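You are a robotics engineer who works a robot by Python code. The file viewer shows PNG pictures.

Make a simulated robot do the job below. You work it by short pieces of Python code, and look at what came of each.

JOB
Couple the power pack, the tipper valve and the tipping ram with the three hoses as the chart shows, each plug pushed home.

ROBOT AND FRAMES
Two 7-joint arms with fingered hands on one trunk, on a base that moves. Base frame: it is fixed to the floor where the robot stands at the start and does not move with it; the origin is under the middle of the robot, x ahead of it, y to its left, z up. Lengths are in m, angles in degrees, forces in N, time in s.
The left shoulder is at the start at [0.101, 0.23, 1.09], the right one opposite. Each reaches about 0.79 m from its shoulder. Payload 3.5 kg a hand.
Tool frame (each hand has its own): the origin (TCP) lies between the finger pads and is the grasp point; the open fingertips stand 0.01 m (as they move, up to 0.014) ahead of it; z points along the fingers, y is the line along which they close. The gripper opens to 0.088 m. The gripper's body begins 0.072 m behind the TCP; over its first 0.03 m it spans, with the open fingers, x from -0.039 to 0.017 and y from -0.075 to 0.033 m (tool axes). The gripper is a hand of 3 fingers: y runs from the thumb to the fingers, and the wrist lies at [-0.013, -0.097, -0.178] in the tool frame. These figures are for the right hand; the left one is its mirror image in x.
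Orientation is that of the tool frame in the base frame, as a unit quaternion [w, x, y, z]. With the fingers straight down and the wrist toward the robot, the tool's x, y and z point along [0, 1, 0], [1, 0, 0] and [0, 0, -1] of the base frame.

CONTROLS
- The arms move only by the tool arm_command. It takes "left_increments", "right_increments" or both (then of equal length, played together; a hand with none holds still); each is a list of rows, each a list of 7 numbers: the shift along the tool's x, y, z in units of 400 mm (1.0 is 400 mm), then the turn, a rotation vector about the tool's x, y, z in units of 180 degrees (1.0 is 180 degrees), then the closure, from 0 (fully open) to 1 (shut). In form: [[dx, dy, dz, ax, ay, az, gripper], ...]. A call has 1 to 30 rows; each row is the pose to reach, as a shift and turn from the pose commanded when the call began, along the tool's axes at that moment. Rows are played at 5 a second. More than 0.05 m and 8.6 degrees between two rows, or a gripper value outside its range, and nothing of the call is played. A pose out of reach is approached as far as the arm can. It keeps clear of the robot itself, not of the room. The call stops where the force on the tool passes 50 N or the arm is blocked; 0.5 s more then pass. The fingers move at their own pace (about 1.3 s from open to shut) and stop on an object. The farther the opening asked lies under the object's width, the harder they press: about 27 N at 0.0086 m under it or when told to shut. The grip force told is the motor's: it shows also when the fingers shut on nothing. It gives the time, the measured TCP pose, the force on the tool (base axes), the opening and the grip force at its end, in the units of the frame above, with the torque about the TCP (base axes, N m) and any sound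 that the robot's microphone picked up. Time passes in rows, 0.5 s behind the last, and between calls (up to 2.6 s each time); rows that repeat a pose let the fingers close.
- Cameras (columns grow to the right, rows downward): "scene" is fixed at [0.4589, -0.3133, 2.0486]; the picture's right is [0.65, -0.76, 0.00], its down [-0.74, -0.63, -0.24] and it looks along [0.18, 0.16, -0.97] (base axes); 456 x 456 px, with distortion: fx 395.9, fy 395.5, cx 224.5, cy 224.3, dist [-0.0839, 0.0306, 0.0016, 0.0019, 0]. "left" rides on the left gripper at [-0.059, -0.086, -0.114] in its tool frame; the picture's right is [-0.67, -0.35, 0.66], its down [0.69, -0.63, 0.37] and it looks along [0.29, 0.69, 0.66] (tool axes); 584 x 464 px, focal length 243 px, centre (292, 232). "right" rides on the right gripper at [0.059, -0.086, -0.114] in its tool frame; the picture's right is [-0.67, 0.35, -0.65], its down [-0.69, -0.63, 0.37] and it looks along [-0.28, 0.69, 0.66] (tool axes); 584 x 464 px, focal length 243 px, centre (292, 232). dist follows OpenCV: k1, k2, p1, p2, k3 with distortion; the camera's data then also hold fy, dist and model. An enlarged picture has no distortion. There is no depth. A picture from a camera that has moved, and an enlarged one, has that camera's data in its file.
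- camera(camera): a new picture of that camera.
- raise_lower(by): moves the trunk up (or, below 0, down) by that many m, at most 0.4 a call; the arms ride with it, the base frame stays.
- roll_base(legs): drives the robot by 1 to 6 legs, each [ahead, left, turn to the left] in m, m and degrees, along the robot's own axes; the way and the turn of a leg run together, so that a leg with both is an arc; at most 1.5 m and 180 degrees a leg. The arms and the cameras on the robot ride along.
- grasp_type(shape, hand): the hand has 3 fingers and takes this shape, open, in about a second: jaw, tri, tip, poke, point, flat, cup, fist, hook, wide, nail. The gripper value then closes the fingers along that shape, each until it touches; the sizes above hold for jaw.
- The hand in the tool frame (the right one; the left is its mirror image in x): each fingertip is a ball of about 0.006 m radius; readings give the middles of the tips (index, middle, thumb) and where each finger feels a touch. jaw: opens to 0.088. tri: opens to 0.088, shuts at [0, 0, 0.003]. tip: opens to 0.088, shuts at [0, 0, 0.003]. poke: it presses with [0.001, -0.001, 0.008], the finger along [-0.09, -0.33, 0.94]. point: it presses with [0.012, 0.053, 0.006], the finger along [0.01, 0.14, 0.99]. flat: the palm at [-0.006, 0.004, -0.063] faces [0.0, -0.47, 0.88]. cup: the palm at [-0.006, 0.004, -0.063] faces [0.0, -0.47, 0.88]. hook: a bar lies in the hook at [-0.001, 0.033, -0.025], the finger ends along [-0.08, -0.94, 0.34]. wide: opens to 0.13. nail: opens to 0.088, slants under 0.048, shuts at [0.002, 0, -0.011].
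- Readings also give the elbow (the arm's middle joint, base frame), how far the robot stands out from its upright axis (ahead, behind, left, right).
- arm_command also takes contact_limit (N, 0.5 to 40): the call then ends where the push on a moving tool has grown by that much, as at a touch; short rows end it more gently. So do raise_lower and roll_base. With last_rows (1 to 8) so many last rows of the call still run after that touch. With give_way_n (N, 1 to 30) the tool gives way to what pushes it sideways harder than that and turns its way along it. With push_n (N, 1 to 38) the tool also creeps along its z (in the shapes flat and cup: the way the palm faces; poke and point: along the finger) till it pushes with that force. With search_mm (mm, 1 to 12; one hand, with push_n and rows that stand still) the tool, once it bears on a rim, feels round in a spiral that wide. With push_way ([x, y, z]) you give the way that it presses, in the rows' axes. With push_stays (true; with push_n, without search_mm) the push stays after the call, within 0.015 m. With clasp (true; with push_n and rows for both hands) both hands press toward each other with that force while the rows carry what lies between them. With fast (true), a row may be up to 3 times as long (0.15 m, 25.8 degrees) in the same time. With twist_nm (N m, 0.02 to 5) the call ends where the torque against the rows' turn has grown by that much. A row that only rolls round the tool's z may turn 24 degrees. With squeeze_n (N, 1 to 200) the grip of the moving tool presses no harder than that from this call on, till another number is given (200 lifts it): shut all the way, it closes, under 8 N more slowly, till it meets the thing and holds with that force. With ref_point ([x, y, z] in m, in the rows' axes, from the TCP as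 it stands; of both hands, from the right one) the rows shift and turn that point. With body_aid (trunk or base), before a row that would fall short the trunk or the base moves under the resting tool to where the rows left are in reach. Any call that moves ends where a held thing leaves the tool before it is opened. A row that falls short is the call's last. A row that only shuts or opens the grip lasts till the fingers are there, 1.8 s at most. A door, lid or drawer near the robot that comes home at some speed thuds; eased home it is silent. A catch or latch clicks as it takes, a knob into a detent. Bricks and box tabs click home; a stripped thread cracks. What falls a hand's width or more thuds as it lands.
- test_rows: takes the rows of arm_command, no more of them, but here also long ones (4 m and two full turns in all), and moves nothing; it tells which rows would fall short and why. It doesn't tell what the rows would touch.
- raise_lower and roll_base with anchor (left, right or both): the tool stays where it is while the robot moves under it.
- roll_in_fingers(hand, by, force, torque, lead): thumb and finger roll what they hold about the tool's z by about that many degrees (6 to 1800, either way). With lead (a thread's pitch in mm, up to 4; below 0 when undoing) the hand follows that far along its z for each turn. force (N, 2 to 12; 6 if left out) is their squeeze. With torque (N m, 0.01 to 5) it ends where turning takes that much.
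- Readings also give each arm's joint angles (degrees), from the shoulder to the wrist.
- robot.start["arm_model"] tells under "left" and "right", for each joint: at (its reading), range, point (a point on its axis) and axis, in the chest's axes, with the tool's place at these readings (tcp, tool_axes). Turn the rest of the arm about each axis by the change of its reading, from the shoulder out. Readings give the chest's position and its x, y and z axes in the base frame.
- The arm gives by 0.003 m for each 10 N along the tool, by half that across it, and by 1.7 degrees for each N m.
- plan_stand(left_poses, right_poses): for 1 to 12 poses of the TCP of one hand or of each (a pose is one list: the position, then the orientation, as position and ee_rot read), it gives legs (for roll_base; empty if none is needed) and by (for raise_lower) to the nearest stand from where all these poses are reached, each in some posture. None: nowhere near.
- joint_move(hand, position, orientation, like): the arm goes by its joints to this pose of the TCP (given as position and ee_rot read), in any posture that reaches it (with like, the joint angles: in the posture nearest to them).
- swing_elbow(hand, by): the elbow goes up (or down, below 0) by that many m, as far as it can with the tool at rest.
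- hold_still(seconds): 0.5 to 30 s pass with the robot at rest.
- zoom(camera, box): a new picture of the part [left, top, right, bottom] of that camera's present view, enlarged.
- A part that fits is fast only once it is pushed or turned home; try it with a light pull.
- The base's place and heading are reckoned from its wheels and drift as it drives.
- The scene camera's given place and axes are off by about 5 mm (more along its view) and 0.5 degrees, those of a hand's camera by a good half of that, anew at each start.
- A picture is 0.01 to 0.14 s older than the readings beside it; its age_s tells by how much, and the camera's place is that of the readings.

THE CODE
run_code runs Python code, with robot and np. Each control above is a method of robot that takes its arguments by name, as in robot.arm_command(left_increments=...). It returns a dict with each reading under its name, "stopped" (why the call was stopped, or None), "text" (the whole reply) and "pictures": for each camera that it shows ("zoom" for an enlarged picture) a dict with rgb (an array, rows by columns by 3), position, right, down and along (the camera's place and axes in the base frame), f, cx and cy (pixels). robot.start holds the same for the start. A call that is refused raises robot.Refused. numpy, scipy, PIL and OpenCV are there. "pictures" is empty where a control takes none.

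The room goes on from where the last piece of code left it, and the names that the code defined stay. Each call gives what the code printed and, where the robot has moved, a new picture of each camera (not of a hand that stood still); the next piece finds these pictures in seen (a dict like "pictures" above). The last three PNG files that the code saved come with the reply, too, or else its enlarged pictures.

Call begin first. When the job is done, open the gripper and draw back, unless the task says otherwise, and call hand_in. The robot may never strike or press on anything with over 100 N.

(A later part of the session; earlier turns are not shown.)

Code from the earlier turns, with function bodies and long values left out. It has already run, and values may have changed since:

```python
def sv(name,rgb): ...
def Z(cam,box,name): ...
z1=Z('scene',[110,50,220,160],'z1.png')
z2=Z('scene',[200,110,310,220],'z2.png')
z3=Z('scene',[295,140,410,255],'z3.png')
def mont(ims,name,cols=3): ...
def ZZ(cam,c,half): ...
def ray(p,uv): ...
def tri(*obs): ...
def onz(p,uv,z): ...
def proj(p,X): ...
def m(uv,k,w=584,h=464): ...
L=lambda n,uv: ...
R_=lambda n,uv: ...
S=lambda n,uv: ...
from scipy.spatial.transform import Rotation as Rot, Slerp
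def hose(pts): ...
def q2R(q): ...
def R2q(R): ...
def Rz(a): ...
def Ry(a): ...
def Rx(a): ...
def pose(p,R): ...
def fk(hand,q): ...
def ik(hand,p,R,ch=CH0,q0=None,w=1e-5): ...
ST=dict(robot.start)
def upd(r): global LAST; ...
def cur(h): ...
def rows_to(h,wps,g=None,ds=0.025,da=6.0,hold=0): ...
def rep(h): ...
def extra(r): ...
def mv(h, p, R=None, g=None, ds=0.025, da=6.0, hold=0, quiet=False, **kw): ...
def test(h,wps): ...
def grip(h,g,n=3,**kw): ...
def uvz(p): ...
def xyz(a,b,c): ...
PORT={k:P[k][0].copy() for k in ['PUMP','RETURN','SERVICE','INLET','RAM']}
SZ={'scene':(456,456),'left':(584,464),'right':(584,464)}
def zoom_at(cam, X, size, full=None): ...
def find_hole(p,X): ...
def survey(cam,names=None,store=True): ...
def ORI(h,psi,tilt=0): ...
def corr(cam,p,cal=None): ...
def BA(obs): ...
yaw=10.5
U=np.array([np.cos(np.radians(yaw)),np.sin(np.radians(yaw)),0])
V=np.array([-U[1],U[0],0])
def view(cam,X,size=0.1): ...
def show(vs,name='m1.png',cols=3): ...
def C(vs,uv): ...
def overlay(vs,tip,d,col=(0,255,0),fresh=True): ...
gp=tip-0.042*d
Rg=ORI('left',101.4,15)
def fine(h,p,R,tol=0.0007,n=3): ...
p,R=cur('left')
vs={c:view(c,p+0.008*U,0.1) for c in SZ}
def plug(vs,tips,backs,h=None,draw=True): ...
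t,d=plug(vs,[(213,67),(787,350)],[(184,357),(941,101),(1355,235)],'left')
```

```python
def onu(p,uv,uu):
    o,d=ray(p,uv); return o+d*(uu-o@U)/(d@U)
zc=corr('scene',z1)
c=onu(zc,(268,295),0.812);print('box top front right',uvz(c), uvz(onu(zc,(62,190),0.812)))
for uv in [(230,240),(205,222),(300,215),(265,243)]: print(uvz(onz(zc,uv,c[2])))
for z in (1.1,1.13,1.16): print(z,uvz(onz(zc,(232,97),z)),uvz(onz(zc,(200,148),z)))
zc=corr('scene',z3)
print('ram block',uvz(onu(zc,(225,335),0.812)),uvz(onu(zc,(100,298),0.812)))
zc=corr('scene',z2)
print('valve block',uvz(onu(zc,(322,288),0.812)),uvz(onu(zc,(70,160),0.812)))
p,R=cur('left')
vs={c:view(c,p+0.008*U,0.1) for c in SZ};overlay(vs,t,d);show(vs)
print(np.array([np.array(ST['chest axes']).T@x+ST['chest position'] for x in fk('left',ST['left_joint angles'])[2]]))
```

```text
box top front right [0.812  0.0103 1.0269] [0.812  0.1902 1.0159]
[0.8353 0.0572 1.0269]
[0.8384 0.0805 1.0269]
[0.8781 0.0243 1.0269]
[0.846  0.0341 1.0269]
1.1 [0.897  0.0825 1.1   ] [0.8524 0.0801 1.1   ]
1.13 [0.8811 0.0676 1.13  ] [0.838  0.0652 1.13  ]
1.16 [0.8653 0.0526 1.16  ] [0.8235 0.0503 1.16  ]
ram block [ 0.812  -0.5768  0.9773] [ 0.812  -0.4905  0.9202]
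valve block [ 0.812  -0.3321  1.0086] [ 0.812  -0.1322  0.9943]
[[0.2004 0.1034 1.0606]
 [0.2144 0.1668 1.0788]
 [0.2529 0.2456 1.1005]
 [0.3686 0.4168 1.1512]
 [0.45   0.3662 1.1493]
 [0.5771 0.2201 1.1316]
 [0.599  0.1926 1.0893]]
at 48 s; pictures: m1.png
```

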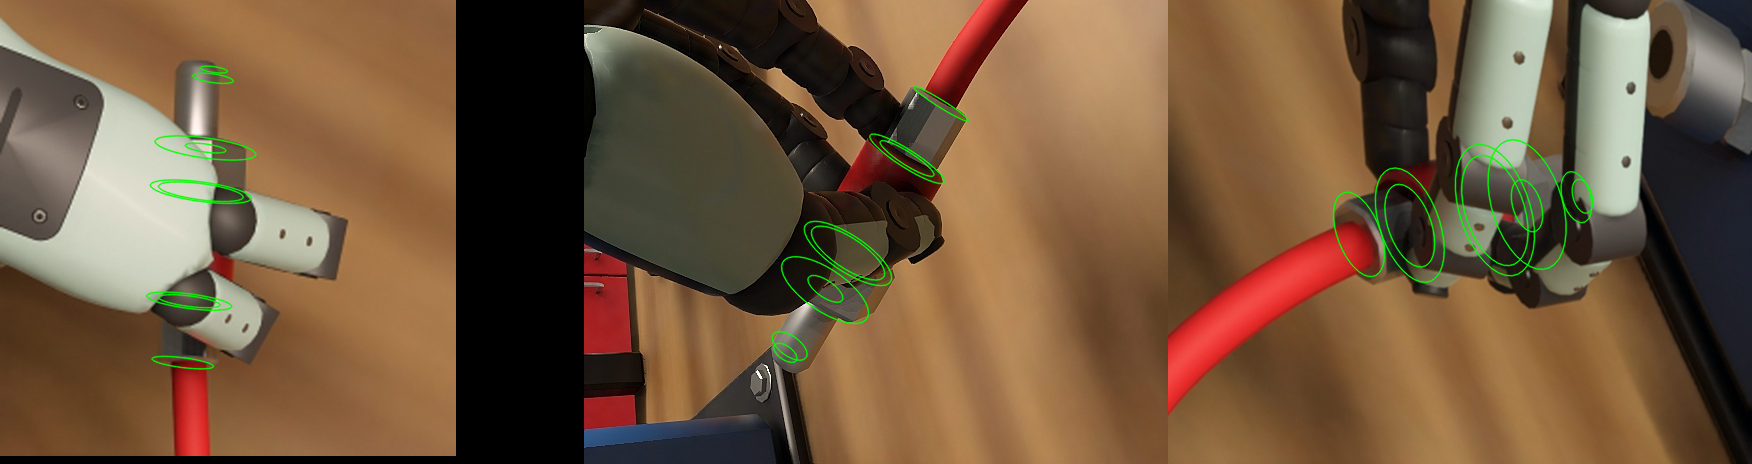

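```python
p,R=cur('left')
mv('left',p+[0,0,-0.05],Rot.from_rotvec(np.radians(8)*np.array([-np.sin(np.radians(35)),np.cos(np.radians(35)),0])).as_matrix()@R,ds=0.01,hold=1)
ims=[]
for i in range(6):
    upd(robot.hold_still(seconds=0.5));print(ST['left_fingertips'],ST['left_touch'],ST['left_gripper_width'],ST['left_gripper_force'])
    ims.append(robot.zoom(camera='left',box=[230,225,356,340])['pictures']['zoom']['rgb'])
mont(ims,'m1.png')
```

```text
left t 49.7 p [0.643, 0.1412, 0.9022] F [-0.1, 0.1, -1.0] T [-0.01, 0.01, -0.03] w 0.0103 gf 19.0 q [97.6, 74.1, -81.9, 109.1, 124.9, -49.3, -21.0] stop None
   err mm [ 0.4 -0.3  0.1] deg [-0.1 -0.1 -0.3]
   > left_touch: [[-0.0055, 0.0089, 0.0031], [0.0069, 0.0082, 0.0033], [0.0016, -0.0103, 0.0033]]
   > left joints allow a turn about the tool's z of: [80.0, -20.0]
[[-0.0061, 0.0092, 0.0031], [0.0082, 0.0101, 0.0026], [-0.0008, -0.014, 0.002]] [[-0.0062, 0.0087, 0.0031], [0.0069, 0.0085, 0.0029], [0.001, -0.0103, 0.0025]] 0.0108 19.3
[[-0.0061, 0.0092, 0.0031], [0.0082, 0.0101, 0.0026], [-0.0008, -0.014, 0.002]] [[-0.0057, 0.0086, 0.0027], [0.007, 0.0079, 0.0039], [0.0011, -0.0096, 0.0033]] 0.0108 19.1
[[-0.0061, 0.0092, 0.0031], [0.0082, 0.0101, 0.0026], [-0.0008, -0.0141, 0.0025]] [[-0.0061, 0.0083, 0.0027], [0.0058, 0.008, 0.0026], [-0.001, -0.01, 0.0031]] 0.0108 19.0
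[[-0.0061, 0.0092, 0.0031], [0.0082, 0.0101, 0.0026], [-0.0008, -0.0141, 0.0025]] [[-0.0067, 0.0093, 0.0032], [0.0067, 0.0078, 0.0028], [0.001, -0.0104, 0.0033]] 0.0108 19.1
[[-0.0091, 0.0104, 0.0026], [0.0082, 0.0101, 0.0026], [-0.0011, -0.0141, 0.0029]] [[-0.0081, 0.0089, 0.0031], [0.0071, 0.0065, 0.0028], [0.0006, -0.01, 0.0028]] 0.0108 19.2
[[-0.0035, 0.0091, 0.0015], [0.0086, 0.0081, 0.0018], [-0.0054, -0.0132, 0.0035]] [[-0.0027, 0.008, 0.0033], [0.0076, 0.0049, 0.0013], [-0.0032, -0.0098, 0.0035]] 0.0102 18.9
at 53 s; pictures: scene, left, m1.png
```

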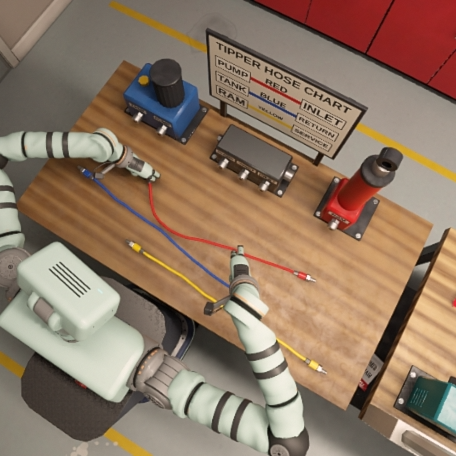

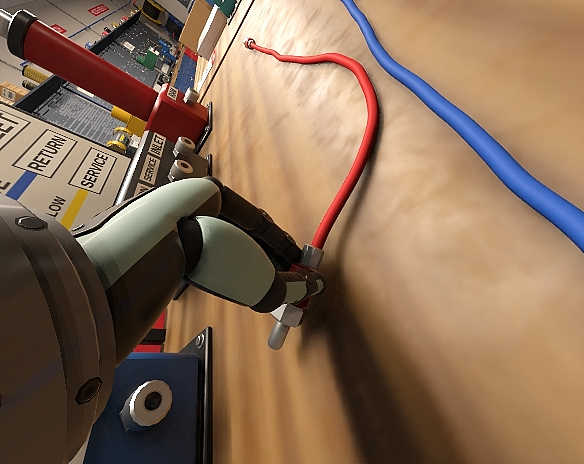

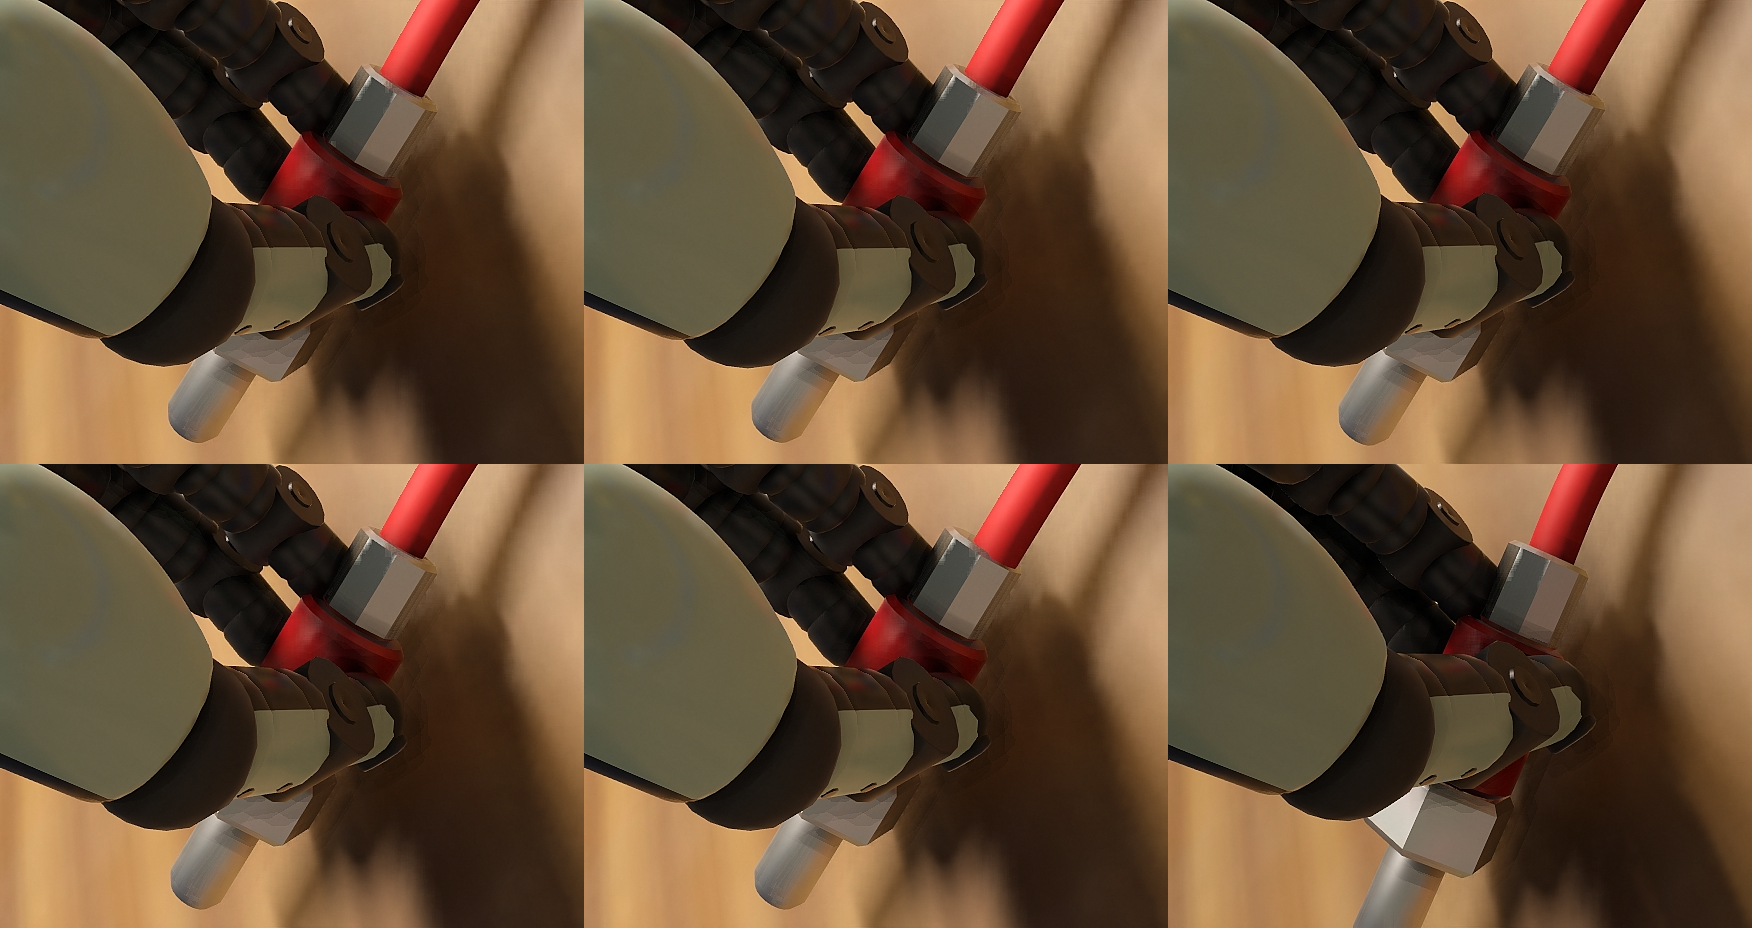

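```python
p,R=cur('left')
mv('left',p+[0,0,-0.009],R,ds=0.005,contact_limit=4)
grip('left',0.5,3)
p,R=cur('left')
mv('left',p+[0,0,0.05],R,ds=0.015)
upd(robot.grasp_type(shape='tri',hand='left'));print(ST['left_fingertips'])
for g in (0.5,0.75): grip('left',g,2)
grip('left',0.5,2)
vs={c:view(c,p+0.008*U,0.12) for c in SZ};show(vs)
```

```text
left t 54.3 p [0.6427, 0.1397, 0.8952] F [-0.2, -0.2, -0.5] T [-0.02, 0.04, 0.01] w 0.0099 gf 24.0 q [96.9, 73.8, -82.0, 109.1, 123.9, -48.6, -21.0] stop stopped in row 2 (left hand): the force on the tool changed by as much as was asked; the commanded pose now lies on the row's line, as far along as the tool got
   err mm [-0.2 -1.4  1.8] deg [0.1 0.1 0. ]
   > left_touch: [[-0.0044, 0.008, 0.003], [0.0069, 0.0077, 0.003], [-0.0019, -0.0104, 0.0021]]
   > left joints allow a turn about the tool's z of: [80.0, -20.0]
   > stopped in row 2 (left hand): the force on the tool changed by as much as was asked; the commanded pose now lies on the row's line, as far along as the tool got
left t 56.2 p [0.6427, 0.1397, 0.8955] F [-0.3, 0.2, -0.2] T [-0.01, 0.0, 0.02] w 0.0434 gf 0.0 q [96.9, 73.8, -82.0, 109.1, 123.9, -48.5, -21.0] stop None
   tips [[-0.0045, 0.0283, 0.0029], [0.0088, 0.0279, 0.0041], [0.0005, -0.0292, 0.0023]]
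   > left_mean force: [0.01, -0.03, -0.41]
   > right_mean force: [-0.07, -0.05, 0.01]
   > left joints allow a turn about the tool's z of: [80.0, -20.0]
left t 57.4 p [0.6434, 0.1393, 0.9458] F [-0.1, -0.4, -0.7] T [-0.01, 0.0, 0.02] w 0.0434 gf 0.1 q [101.4, 75.2, -79.2, 108.2, 130.1, -55.3, -18.6] stop None
   err mm [ 0.7 -0.4  0.3] deg [-0.1 -0.  -0. ]
   > left joints allow a turn about the tool's z of: [60.0, -170.0]
[[-0.0076, 0.0484, 0.0029], [0.008, 0.0485, 0.004], [0.0003, -0.0499, 0.0006]]
left t 60.0 p [0.6434, 0.1394, 0.9453] F [0.1, 0.1, 0.2] T [0.02, 0.02, 0.02] w 0.043 gf 0.0 q [101.4, 75.2, -79.3, 108.2, 130.1, -55.2, -18.6] stop None
   tips [[-0.0066, 0.0282, 0.0031], [0.0084, 0.0285, 0.0033], [0.0, -0.0283, 0.0021]]
   > left_mean force: [0.08, -0.22, 0.09]
   > right_mean force: [0.02, -0.16, -0.15]
   > left joints allow a turn about the tool's z of: [60.0, -170.0]
left t 61.5 p [0.6435, 0.1394, 0.9453] F [0.9, 0.3, 0.5] T [-0.01, -0.01, 0.01] w 0.0234 gf 0.0 q [101.4, 75.2, -79.3, 108.2, 130.1, -55.2, -18.6] stop None
   tips [[-0.0086, 0.0176, 0.0023], [0.0082, 0.0172, 0.0024], [0.0004, -0.018, 0.0029]]
   > left_mean force: [0.2, -0.05, 0.12]
   > right_mean force: [0.08, -0.14, -0.06]
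   > left joints allow a turn about the tool's z of: [60.0, -170.0]
left t 62.7 p [0.6435, 0.1394, 0.9453] F [-0.2, -0.1, 0.7] T [0.0, -0.01, -0.03] w 0.0428 gf 0.0 q [101.4, 75.2, -79.3, 108.2, 130.1, -55.2, -18.6] stop None
   tips [[-0.0076, 0.0285, 0.0039], [0.0084, 0.0286, 0.0031], [0.0002, -0.0277, 0.0027]]
   > left_mean force: [-0.17, 0.09, -0.05]
   > right_mean force: [0.1, 0.05, 0.06]
   > left joints allow a turn about the tool's z of: [60.0, -170.0]
at 63 s; pictures: scene, left, m1.png
```

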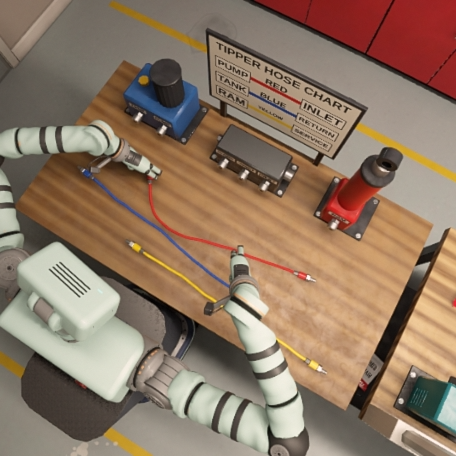

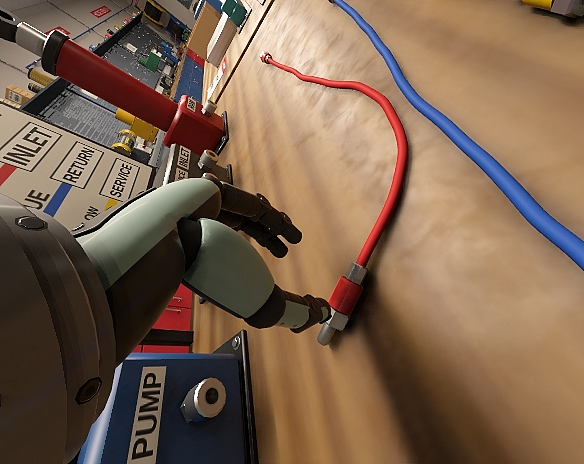

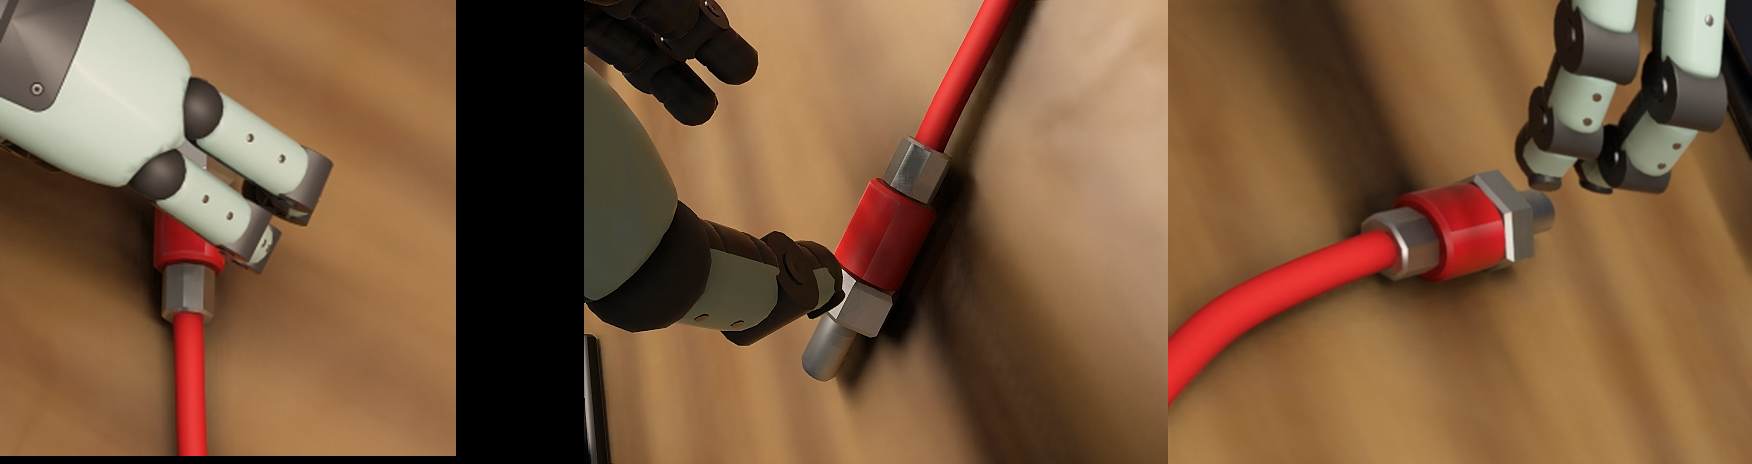

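```python
t,d=plug(vs,[(818,366),(1543,207)],[(189,314),(931,148),(1387,249)],'left')
psi=np.degrees(np.arctan2(d[1],d[0]))
def pick(h,t,d,tilt=8,s0=0.0395,sq=14,zt=0.880):
    psi=np.degrees(np.arctan2(d[1],d[0])); gp=t-s0*d; Rg=ORI(h,psi,tilt)
    zg=zt+0.0112+0.008*np.sin(np.radians(tilt))
    fine(h,np.array([gp[0],gp[1],zg+0.02]),Rg,n=2)
    mv(h,[gp[0],gp[1],zg],Rg,ds=0.004,contact_limit=3,hold=1)
    return np.array([gp[0],gp[1],zg]),Rg
gp,Rg=pick('left',t,d)
```

```text
tip [0.6792 0.171  0.8929] [0.699  0.0444 0.8929] [0.35 0.35] back [0.6308 0.1277 0.8916] [0.5619 0.601  0.0852] len 0.065 yaw 41.9 pitch 1.1
 in hand: tip [ 0.0377 -0.0196  0.0567] dir [ 0.9255 -0.37    0.0803]
left t 64.8 p [0.6504, 0.145, 0.9121] F [-0.1, 0.3, 0.3] T [0.01, 0.03, -0.02] w 0.0428 gf 0.0 q [105.3, 74.3, -89.3, 115.0, 99.7, -47.2, 19.9] stop None
   err mm [ 0.6  0.3 -0.2] deg [-0.1 -0.  -0.2] 
left t 66.5 p [0.6505, 0.1441, 0.8934] F [0.3, 1.3, 0.1] T [0.01, -0.01, 0.01] w 0.0428 gf 0.1 q [103.1, 73.4, -89.9, 115.3, 94.7, -45.5, 22.1] stop None
   err mm [ 0.7 -0.6  1.1] deg [-0.   0.   0.2]
   > left joints allow a turn about the tool's z of: [100.0, -100.0]
at 67 s; pictures: scene, left, m1.png
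```

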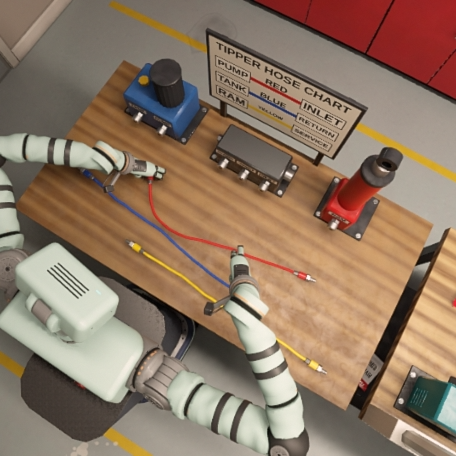

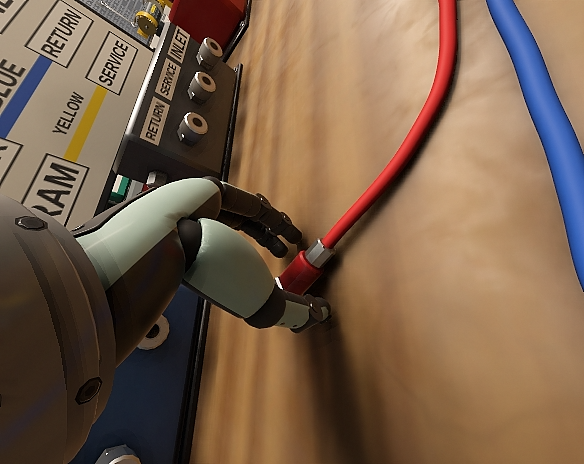

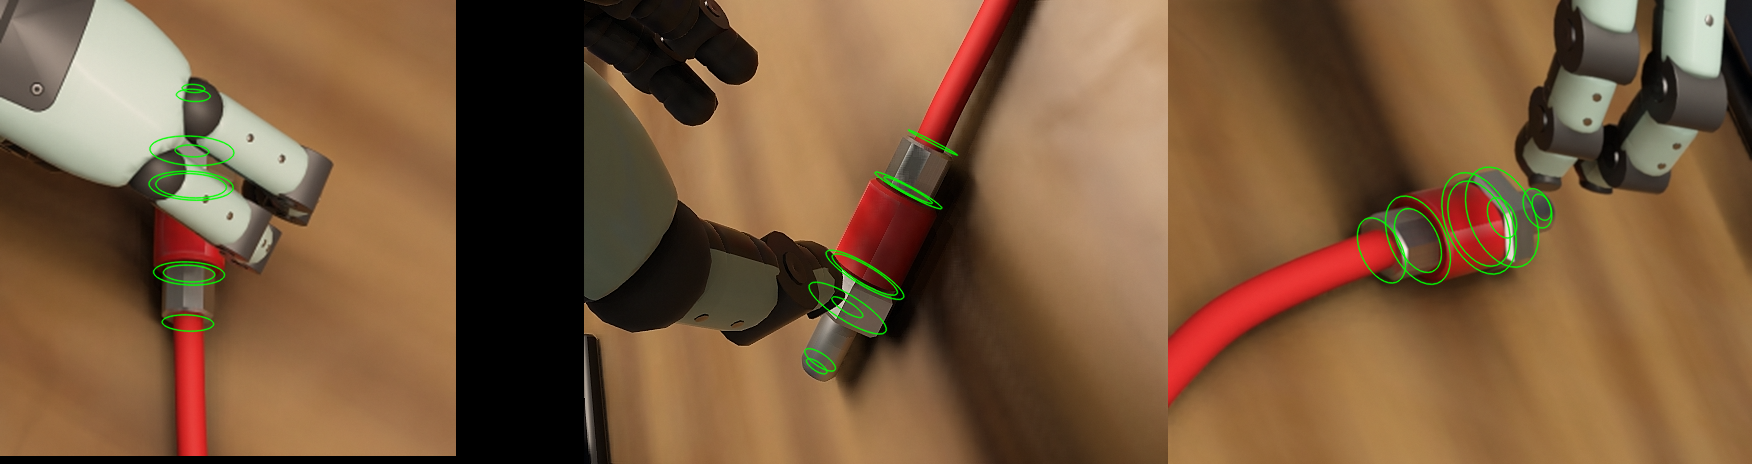

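```python
p,R=cur('left')
mv('left',p+0.0015*d+[0,0,-0.0005],R,hold=1)
grip('left',0.7,2,squeeze_n=14)
grip('left',1.0,4,squeeze_n=14)
p,R=cur('left')
mv('left',p+[0,0,0.012],R,ds=0.004,hold=1)
def watch(h,n=6,dt=1.0):
    ims=[]
    for i in range(n):
        r=upd(robot.hold_still(seconds=dt));print(ST[h+'_fingertips'],r.get(h+'_touch'),ST[h+'_gripper_width'],ST[h+'_gripper_force'])
        ims.append(robot.zoom(camera=h,box=[230,225,356,340] if h=='left' else [228,225,354,340])['pictures']['zoom']['rgb'])
    mont(ims,'m1.png')
watch('left')
```

```text
left t 67.1 p [0.6514, 0.1444, 0.8917] F [-1.0, -0.3, -0.1] T [0.01, -0.01, -0.01] w 0.0428 gf 0.2 q [102.9, 73.4, -89.9, 115.1, 94.9, -45.4, 21.6] stop None
   err mm [-0.2 -0.7 -1.2] deg [ 0.  -0.1 -0. ]
   > left joints allow a turn about the tool's z of: [100.0, -100.0]
left t 68.4 p [0.6514, 0.1444, 0.8917] F [-0.4, -0.3, -0.3] T [0.03, -0.02, 0.0] w 0.0269 gf 0.0 q [102.9, 73.4, -89.9, 115.1, 94.9, -45.4, 21.7] stop None
   tips [[-0.0073, 0.0189, 0.0031], [0.0072, 0.02, 0.0042], [0.0002, -0.0193, 0.0017]]
   > left_mean force: [-0.01, 0.18, -0.22]
   > right_mean force: [-0.08, 0.02, 0.28]
   > left joints allow a turn about the tool's z of: [100.0, -100.0]
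left t 70.0 p [0.6514, 0.1445, 0.8915] F [-0.3, 0.3, 0.3] T [0.0, -0.02, 0.0] w 0.0154 gf 14.0 q [102.9, 73.4, -89.9, 115.1, 94.9, -45.4, 21.7] stop None
   tips [[-0.0073, 0.0119, 0.0031], [0.008, 0.0113, 0.0029], [0.0002, -0.0148, 0.0025]]
   > left_mean force: [-0.11, -0.1, -0.12]
   > left_touch: [[-0.0074, 0.0082, 0.0032], [0.0083, 0.0087, 0.0033], [0.0001, -0.0115, 0.0016]]
   > right_mean force: [-0.06, 0.01, 0.1]
   > left joints allow a turn about the tool's z of: [100.0, -100.0]
left t 71.5 p [0.651, 0.1448, 0.9048] F [0.3, 0.4, -0.2] T [-0.01, 0.01, 0.03] w 0.015 gf 14.0 q [104.3, 73.9, -89.3, 115.2, 97.2, -46.8, 21.3] stop None
   err mm [-0.4  0.3  1.3] deg [ 0.  -0.1 -0. ]
   > left_touch: [[-0.0067, 0.0086, 0.0028], [0.0079, 0.0079, 0.003], [0.0001, -0.011, 0.0019]]
   > left joints allow a turn about the tool's z of: [90.0, -100.0]
[[-0.0073, 0.0119, 0.0031], [0.008, 0.0121, 0.0035], [0.0002, -0.0148, 0.0025]] [[-0.0067, 0.0075, 0.0029], [0.0078, 0.0077, 0.0029], [0.0002, -0.0112, 0.0028]] 0.015 13.7
[[-0.0073, 0.0119, 0.0031], [0.008, 0.0121, 0.0035], [0.0002, -0.0148, 0.0025]] [[-0.0067, 0.0081, 0.0028], [0.0078, 0.0084, 0.0033], [0.0004, -0.0107, 0.0025]] 0.015 14.0
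[[-0.0073, 0.0119, 0.0031], [0.008, 0.0121, 0.0035], [0.0006, -0.0151, 0.0025]] [[-0.0062, 0.0079, 0.0027], [0.0073, 0.0085, 0.0027], [0.0013, -0.0102, 0.0027]] 0.0149 14.3
[[-0.0073, 0.0119, 0.0031], [0.008, 0.0121, 0.0035], [0.0006, -0.0151, 0.0025]] [[-0.0071, 0.0076, 0.0027], [0.008, 0.0075, 0.0027], [0.0016, -0.0109, 0.0015]] 0.0149 14.7
[[-0.0068, 0.0103, 0.0033], [0.0068, 0.0123, 0.003], [0.0006, -0.0151, 0.0025]] [[-0.0078, 0.0081, 0.0028], [0.0077, 0.0087, 0.0031], [0.0012, -0.0104, 0.0018]] 0.0141 14.0
[[-0.0062, 0.0118, 0.0029], [0.0068, 0.0123, 0.003], [0.0004, -0.0143, 0.0018]] [[-0.0066, 0.0073, 0.0027], [0.0063, 0.0075, 0.0027], [0.0001, -0.0115, 0.0021]] 0.0143 13.7
at 77 s; pictures: scene, left, m1.png
```

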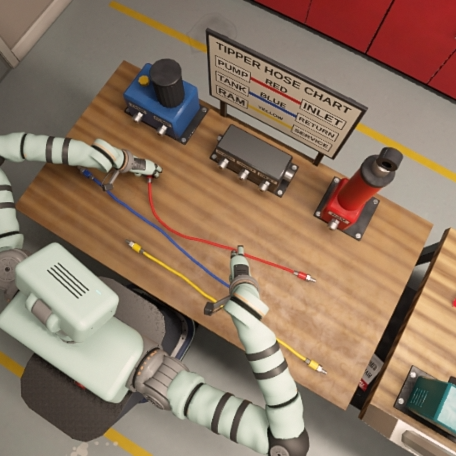

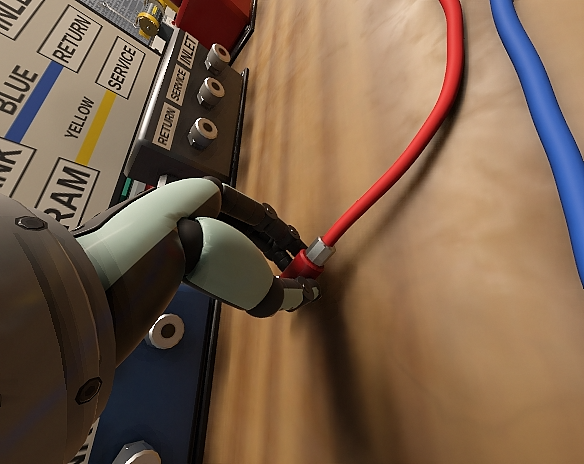

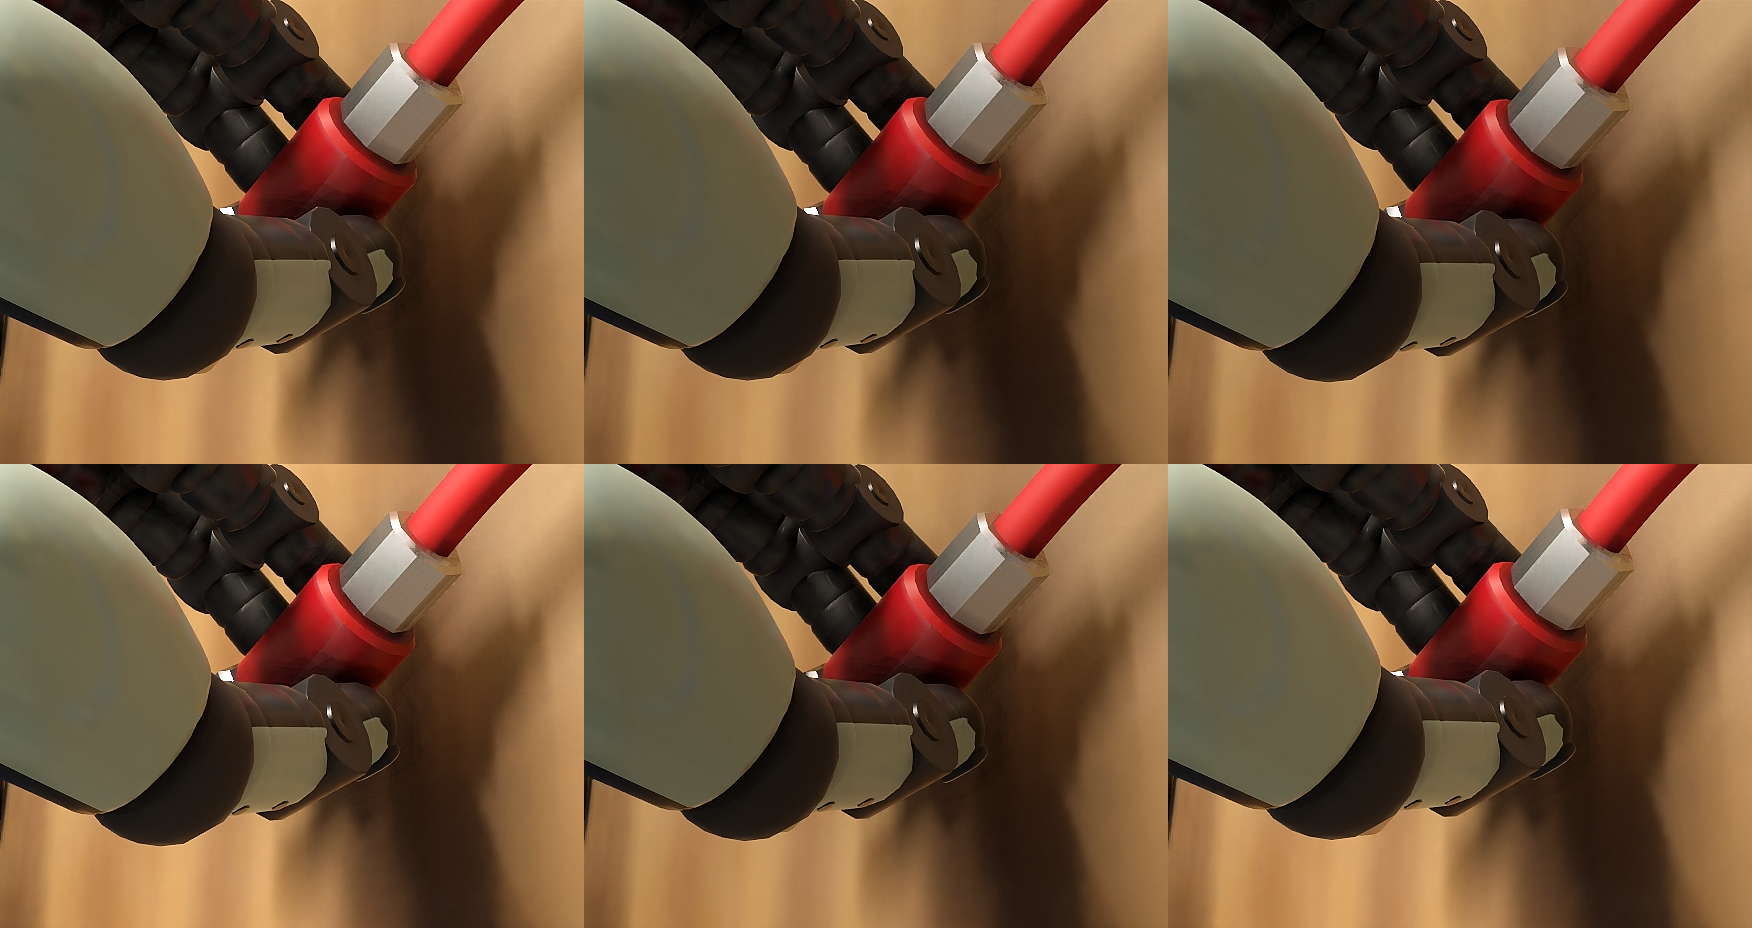

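```python
mv('right',xyz(0.73,-0.22,1.02),ORI('right',-12,0),g=0.5,hold=1)
p,R=cur('left')
mv('left',p+[0,0,0.04],R,ds=0.01,quiet=True)
tgt=PORT['PUMP']-(0.02+0.040)*U+[0,0,0.002]
mv('left',tgt,ORI('left',yaw,8),ds=0.01,da=4,hold=2)
fine('left',tgt,ORI('left',yaw,8))
vs={c:view(c,PORT['PUMP']-0.035*U,0.125) for c in SZ};show(vs);print(ST['left_fingertips'])
```

```text
right t 81.4 p [0.7585, -0.0823, 1.021] F [-0.7, 0.4, 0.1] T [0.04, 0.01, -0.01] w 0.0438 gf 0.1 q [87.3, 46.3, -32.7, 80.6, 123.0, -105.5, 14.7] stop None
   err mm [0.6 1.  1. ] deg [ 0.3  0.2 -0.1]
   > left_touch: [[-0.0068, 0.0086, 0.0032], [0.0072, 0.0084, 0.0029], [0.0004, -0.0113, 0.0023]]
   > right joints allow a turn about the tool's z of: [150.0, -50.0]
left t 84.8 p [0.6958, 0.1858, 0.9437] F [0.6, -0.4, -0.7] T [0.02, -0.03, 0.01] w 0.0134 gf 13.8 q [101.3, 69.5, -77.8, 88.2, 145.7, -70.8, -38.3] stop None
   err mm [-3.5 -2.7 -0.4] deg [0.  0.1 0.3]
   > left_mean force: [0.14, -0.24, -0.18]
   > left_touch: [[-0.0059, 0.0082, 0.0039], [0.007, 0.0075, 0.0024], [0.0007, -0.0113, 0.002]]
   > right_mean force: [0.07, 0.3, 0.1]
   > left joints allow a turn about the tool's z of: [50.0, -180.0]
left t 85.5 p [0.6992, 0.1888, 0.9442] F [-0.3, -0.5, -0.2] T [0.0, 0.0, 0.05] w 0.0135 gf 13.9 q [101.1, 69.0, -77.5, 86.6, 146.6, -72.0, -39.2] stop None
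   err mm [-0.1  0.3  0.1] deg [ 0.1  0.2 -0. ] [[-0.0071, 0.0086, 0.0038], [0.0075, 0.0077, 0.003], [0.0, -0.0094, 0.0017]]
[[-0.0064, 0.012, 0.0044], [0.0086, 0.0122, 0.003], [-0.001, -0.0139, 0.002]]
at 86 s; pictures: scene, right, left, m1.png
```

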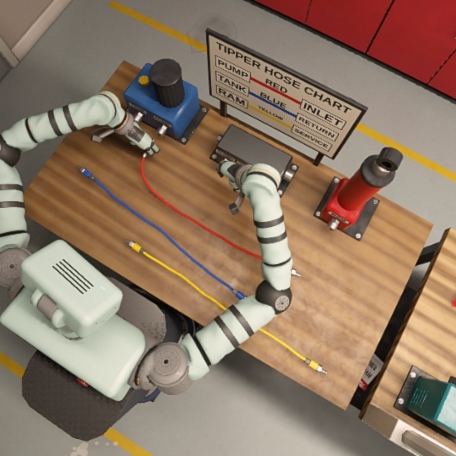

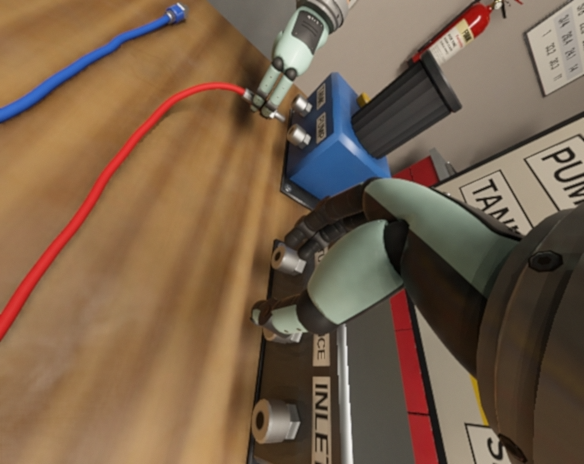

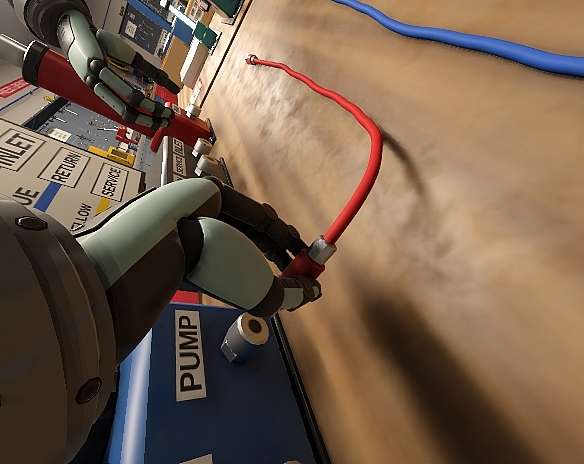

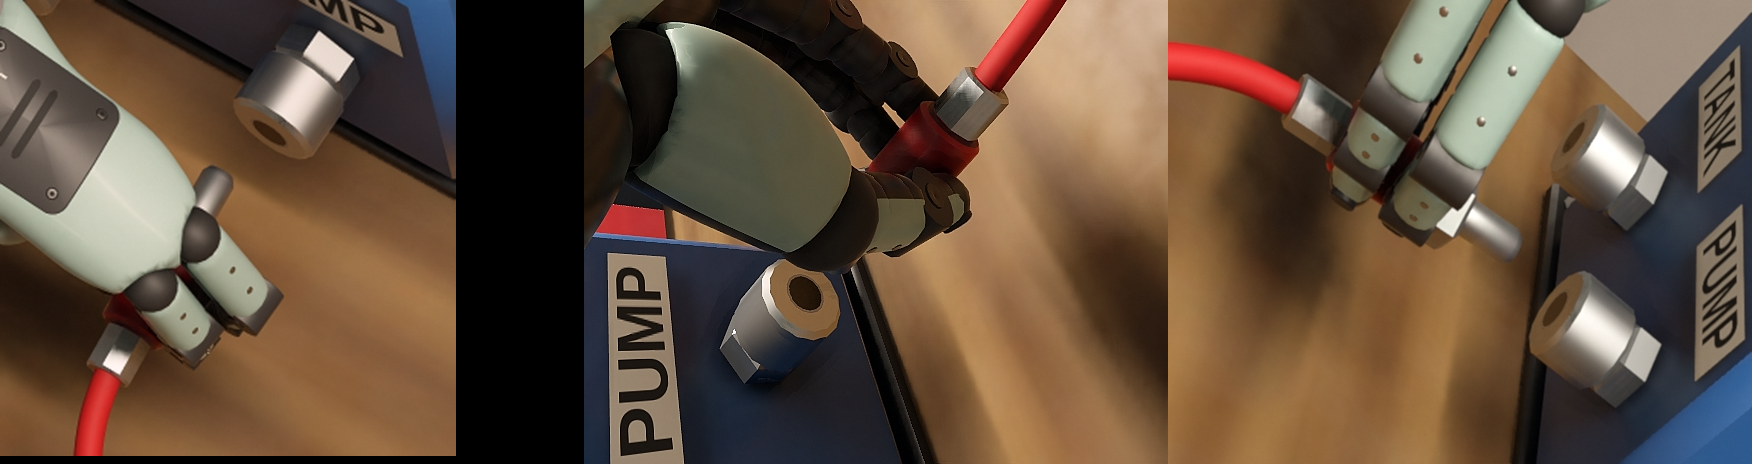

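```python
def reg(vs,n):
    for c,p in vs.items():
        if p is None: continue
        b=find_hole(p,PORT[n])
        if b:
            e=b[1]-proj(p,PORT[n]); p['cx']+=e[0];p['cy']+=e[1]
            print(c,'shift mm',(e/p['f']*((PORT[n]-p['position'])@p['along'])*1000).round(1))
        else: print(c,'no hole')
def rel(t,d,n): print('tip rel. to',n,'mm (u,v,z)',(uvz(t-PORT[n])*1000).round(1),'yaw err',(np.degrees(np.arctan2(d[1],d[0]))-yaw).round(1),'pitch',np.degrees(np.arcsin(d[2])).round(1))
reg(vs,'PUMP')
t,d=plug(vs,[(222,173),(1515,249)],[(107,371),(990,83),(1297,98)],'left');rel(t,d,'PUMP')
```

```text
scene shift mm [-0.1  0.1]
left shift mm [-0.1 -0.7]
right shift mm [-0.9 -0.1]
tip [0.739  0.199  0.9468] [0.7629 0.061  0.9468] [0.0237 0.0237] back [0.6737 0.1834 0.9426] [0.4846 0.4994 0.0412] len 0.0672 yaw 13.5 pitch 3.6
 in hand: tip [ 0.041  -0.0028  0.003 ] dir [ 0.9959 -0.0522  0.0745]
tip rel. to PUMP mm (u,v,z) [-19.    3.1   4.7] yaw err 3.0 pitch 3.6
at 86 s; pictures: m1.png
```

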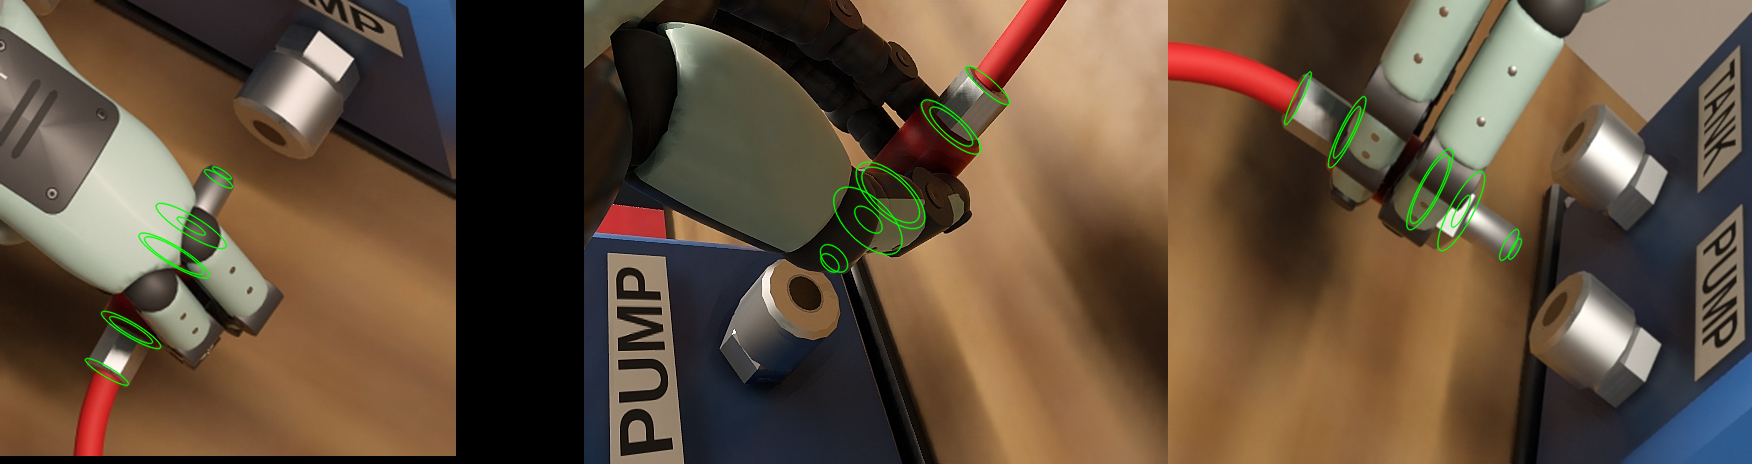

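```python
def align(h,t,d,n,gap=0.005):
    p,R=cur(h); ax=np.cross(d,U); dR=Rot.from_rotvec(ax/np.linalg.norm(ax)*np.arcsin(np.linalg.norm(ax))).as_matrix()
    tn=PORT[n]-gap*U; pn=tn-dR@(t-p); fine(h,pn,dR@R,tol=0.0005)
    p2,R2=cur(h); return p2+R2@R.T@(t-p),R2@R.T@d
t,d=align('left',t,d,'PUMP')
vs={c:view(c,PORT['PUMP']-0.025*U,0.11) for c in SZ};reg(vs,'PUMP');overlay(vs,t,d);show(vs);rel(t,d,'PUMP')
```

```text
left t 87.9 p [0.7123, 0.1886, 0.9422] F [0.3, 0.1, -0.7] T [0.03, -0.01, 0.01] w 0.0149 gf 13.9 q [101.1, 63.8, -77.2, 77.0, 153.0, -80.5, -41.2] stop None
   err mm [-0.7 -1.8  0.1] deg [-0.2  0.2  0.2] [[-0.0079, 0.0096, 0.0028], [0.0084, 0.0091, 0.0037], [0.0009, -0.0103, 0.0018]]
scene shift mm [-0.   0.2]
left no hole
right shift mm [-1.1  0.3]
tip rel. to PUMP mm (u,v,z) [-6.  -1.5 -0.1] yaw err 0.2 pitch -0.3
at 88 s; pictures: scene, left, m1.png
```

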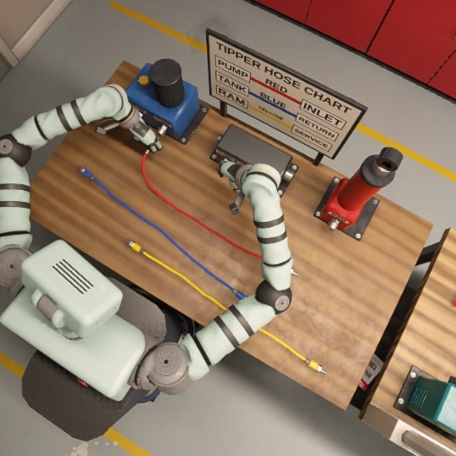

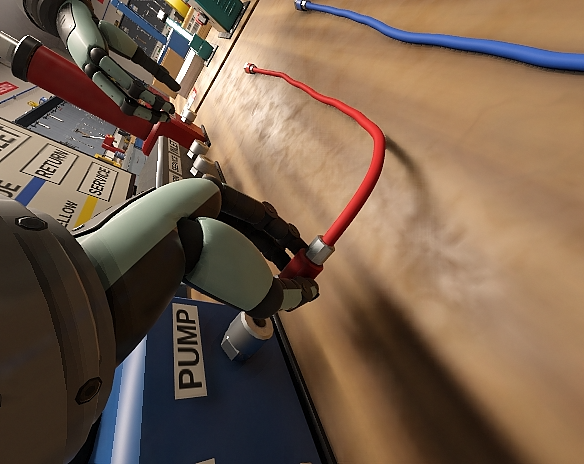

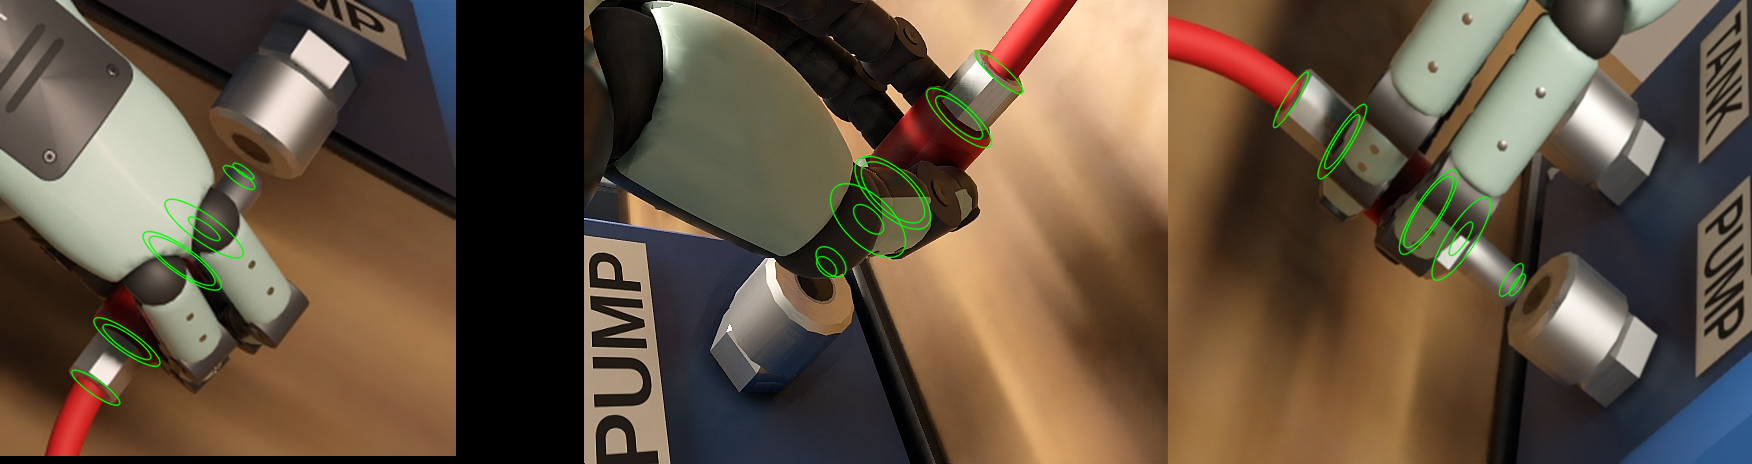

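```python
def inhand(h,t,d):
    p,R=cur(h); IH[h]=(R.T@(t-p),R.T@d)
def tipnow(h):
    p,R=cur(h); return p+R@IH[h][0],R@IH[h][1]
IH={};inhand('left',t,d)
p,R=cur('left')
mv('left',p+0.003*U+0.001*V,R,ds=0.002,hold=2);rel(*tipnow('left'),'PUMP')
p,R=cur('left')
mv('left',p+0.012*U,R,ds=0.0015,contact_limit=6,hold=2);rel(*tipnow('left'),'PUMP')
t,d=tipnow('left')
vs={c:view(c,PORT['PUMP']-0.02*U,0.11) for c in SZ};overlay(vs,t,d);show(vs)
```

```text
left t 88.9 p [0.7144, 0.1903, 0.9422] F [-0.4, -1.5, -1.2] T [0.03, -0.02, 0.07] w 0.0149 gf 13.6 q [98.9, 62.8, -73.2, 75.8, 151.4, -83.0, -39.5] stop None
   err mm [-0.7  0.2  0. ] deg [ 0.   0.  -0.1]
   > left_mean force: [-0.09, -0.2, -0.83]
   > left_touch: [[-0.0078, 0.0093, 0.0024], [0.0078, 0.009, 0.004], [-0.0003, -0.0108, 0.0023]]
   > right_mean force: [-0.33, 0.16, 0.46]
   > left joints allow a turn about the tool's z of: [40.0, -190.0]
tip rel. to PUMP mm (u,v,z) [-3.6 -0.3 -0.1] yaw err 0.1 pitch -0.3
left t 90.8 p [0.7206, 0.1921, 0.9412] F [0.3, 0.6, -0.8] T [-0.02, -0.03, 0.06] w 0.0155 gf 14.1 q [98.7, 61.9, -72.9, 74.0, 151.5, -83.7, -40.0] stop stopped in row 7 (left hand): the force on the tool changed by as much as was asked; the commanded pose now lies on the row's line, as far along as the tool got
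   err mm [-5.6 -0.4 -1. ] deg [-0.1 -0.   0.1]
   > left_touch: [[-0.008, 0.0087, 0.0029], [0.0068, 0.0083, 0.0031], [0.0, -0.0102, 0.0021]]
   > left joints allow a turn about the tool's z of: [40.0, -190.0]
   > stopped in row 7 (left hand): the force on the tool changed by as much as was asked; the commanded pose now lies on the row's line, as far along as the tool got
tip rel. to PUMP mm (u,v,z) [ 2.8  0.4 -1.1] yaw err 0.2 pitch -0.3
at 91 s; pictures: scene, left, m1.png
```

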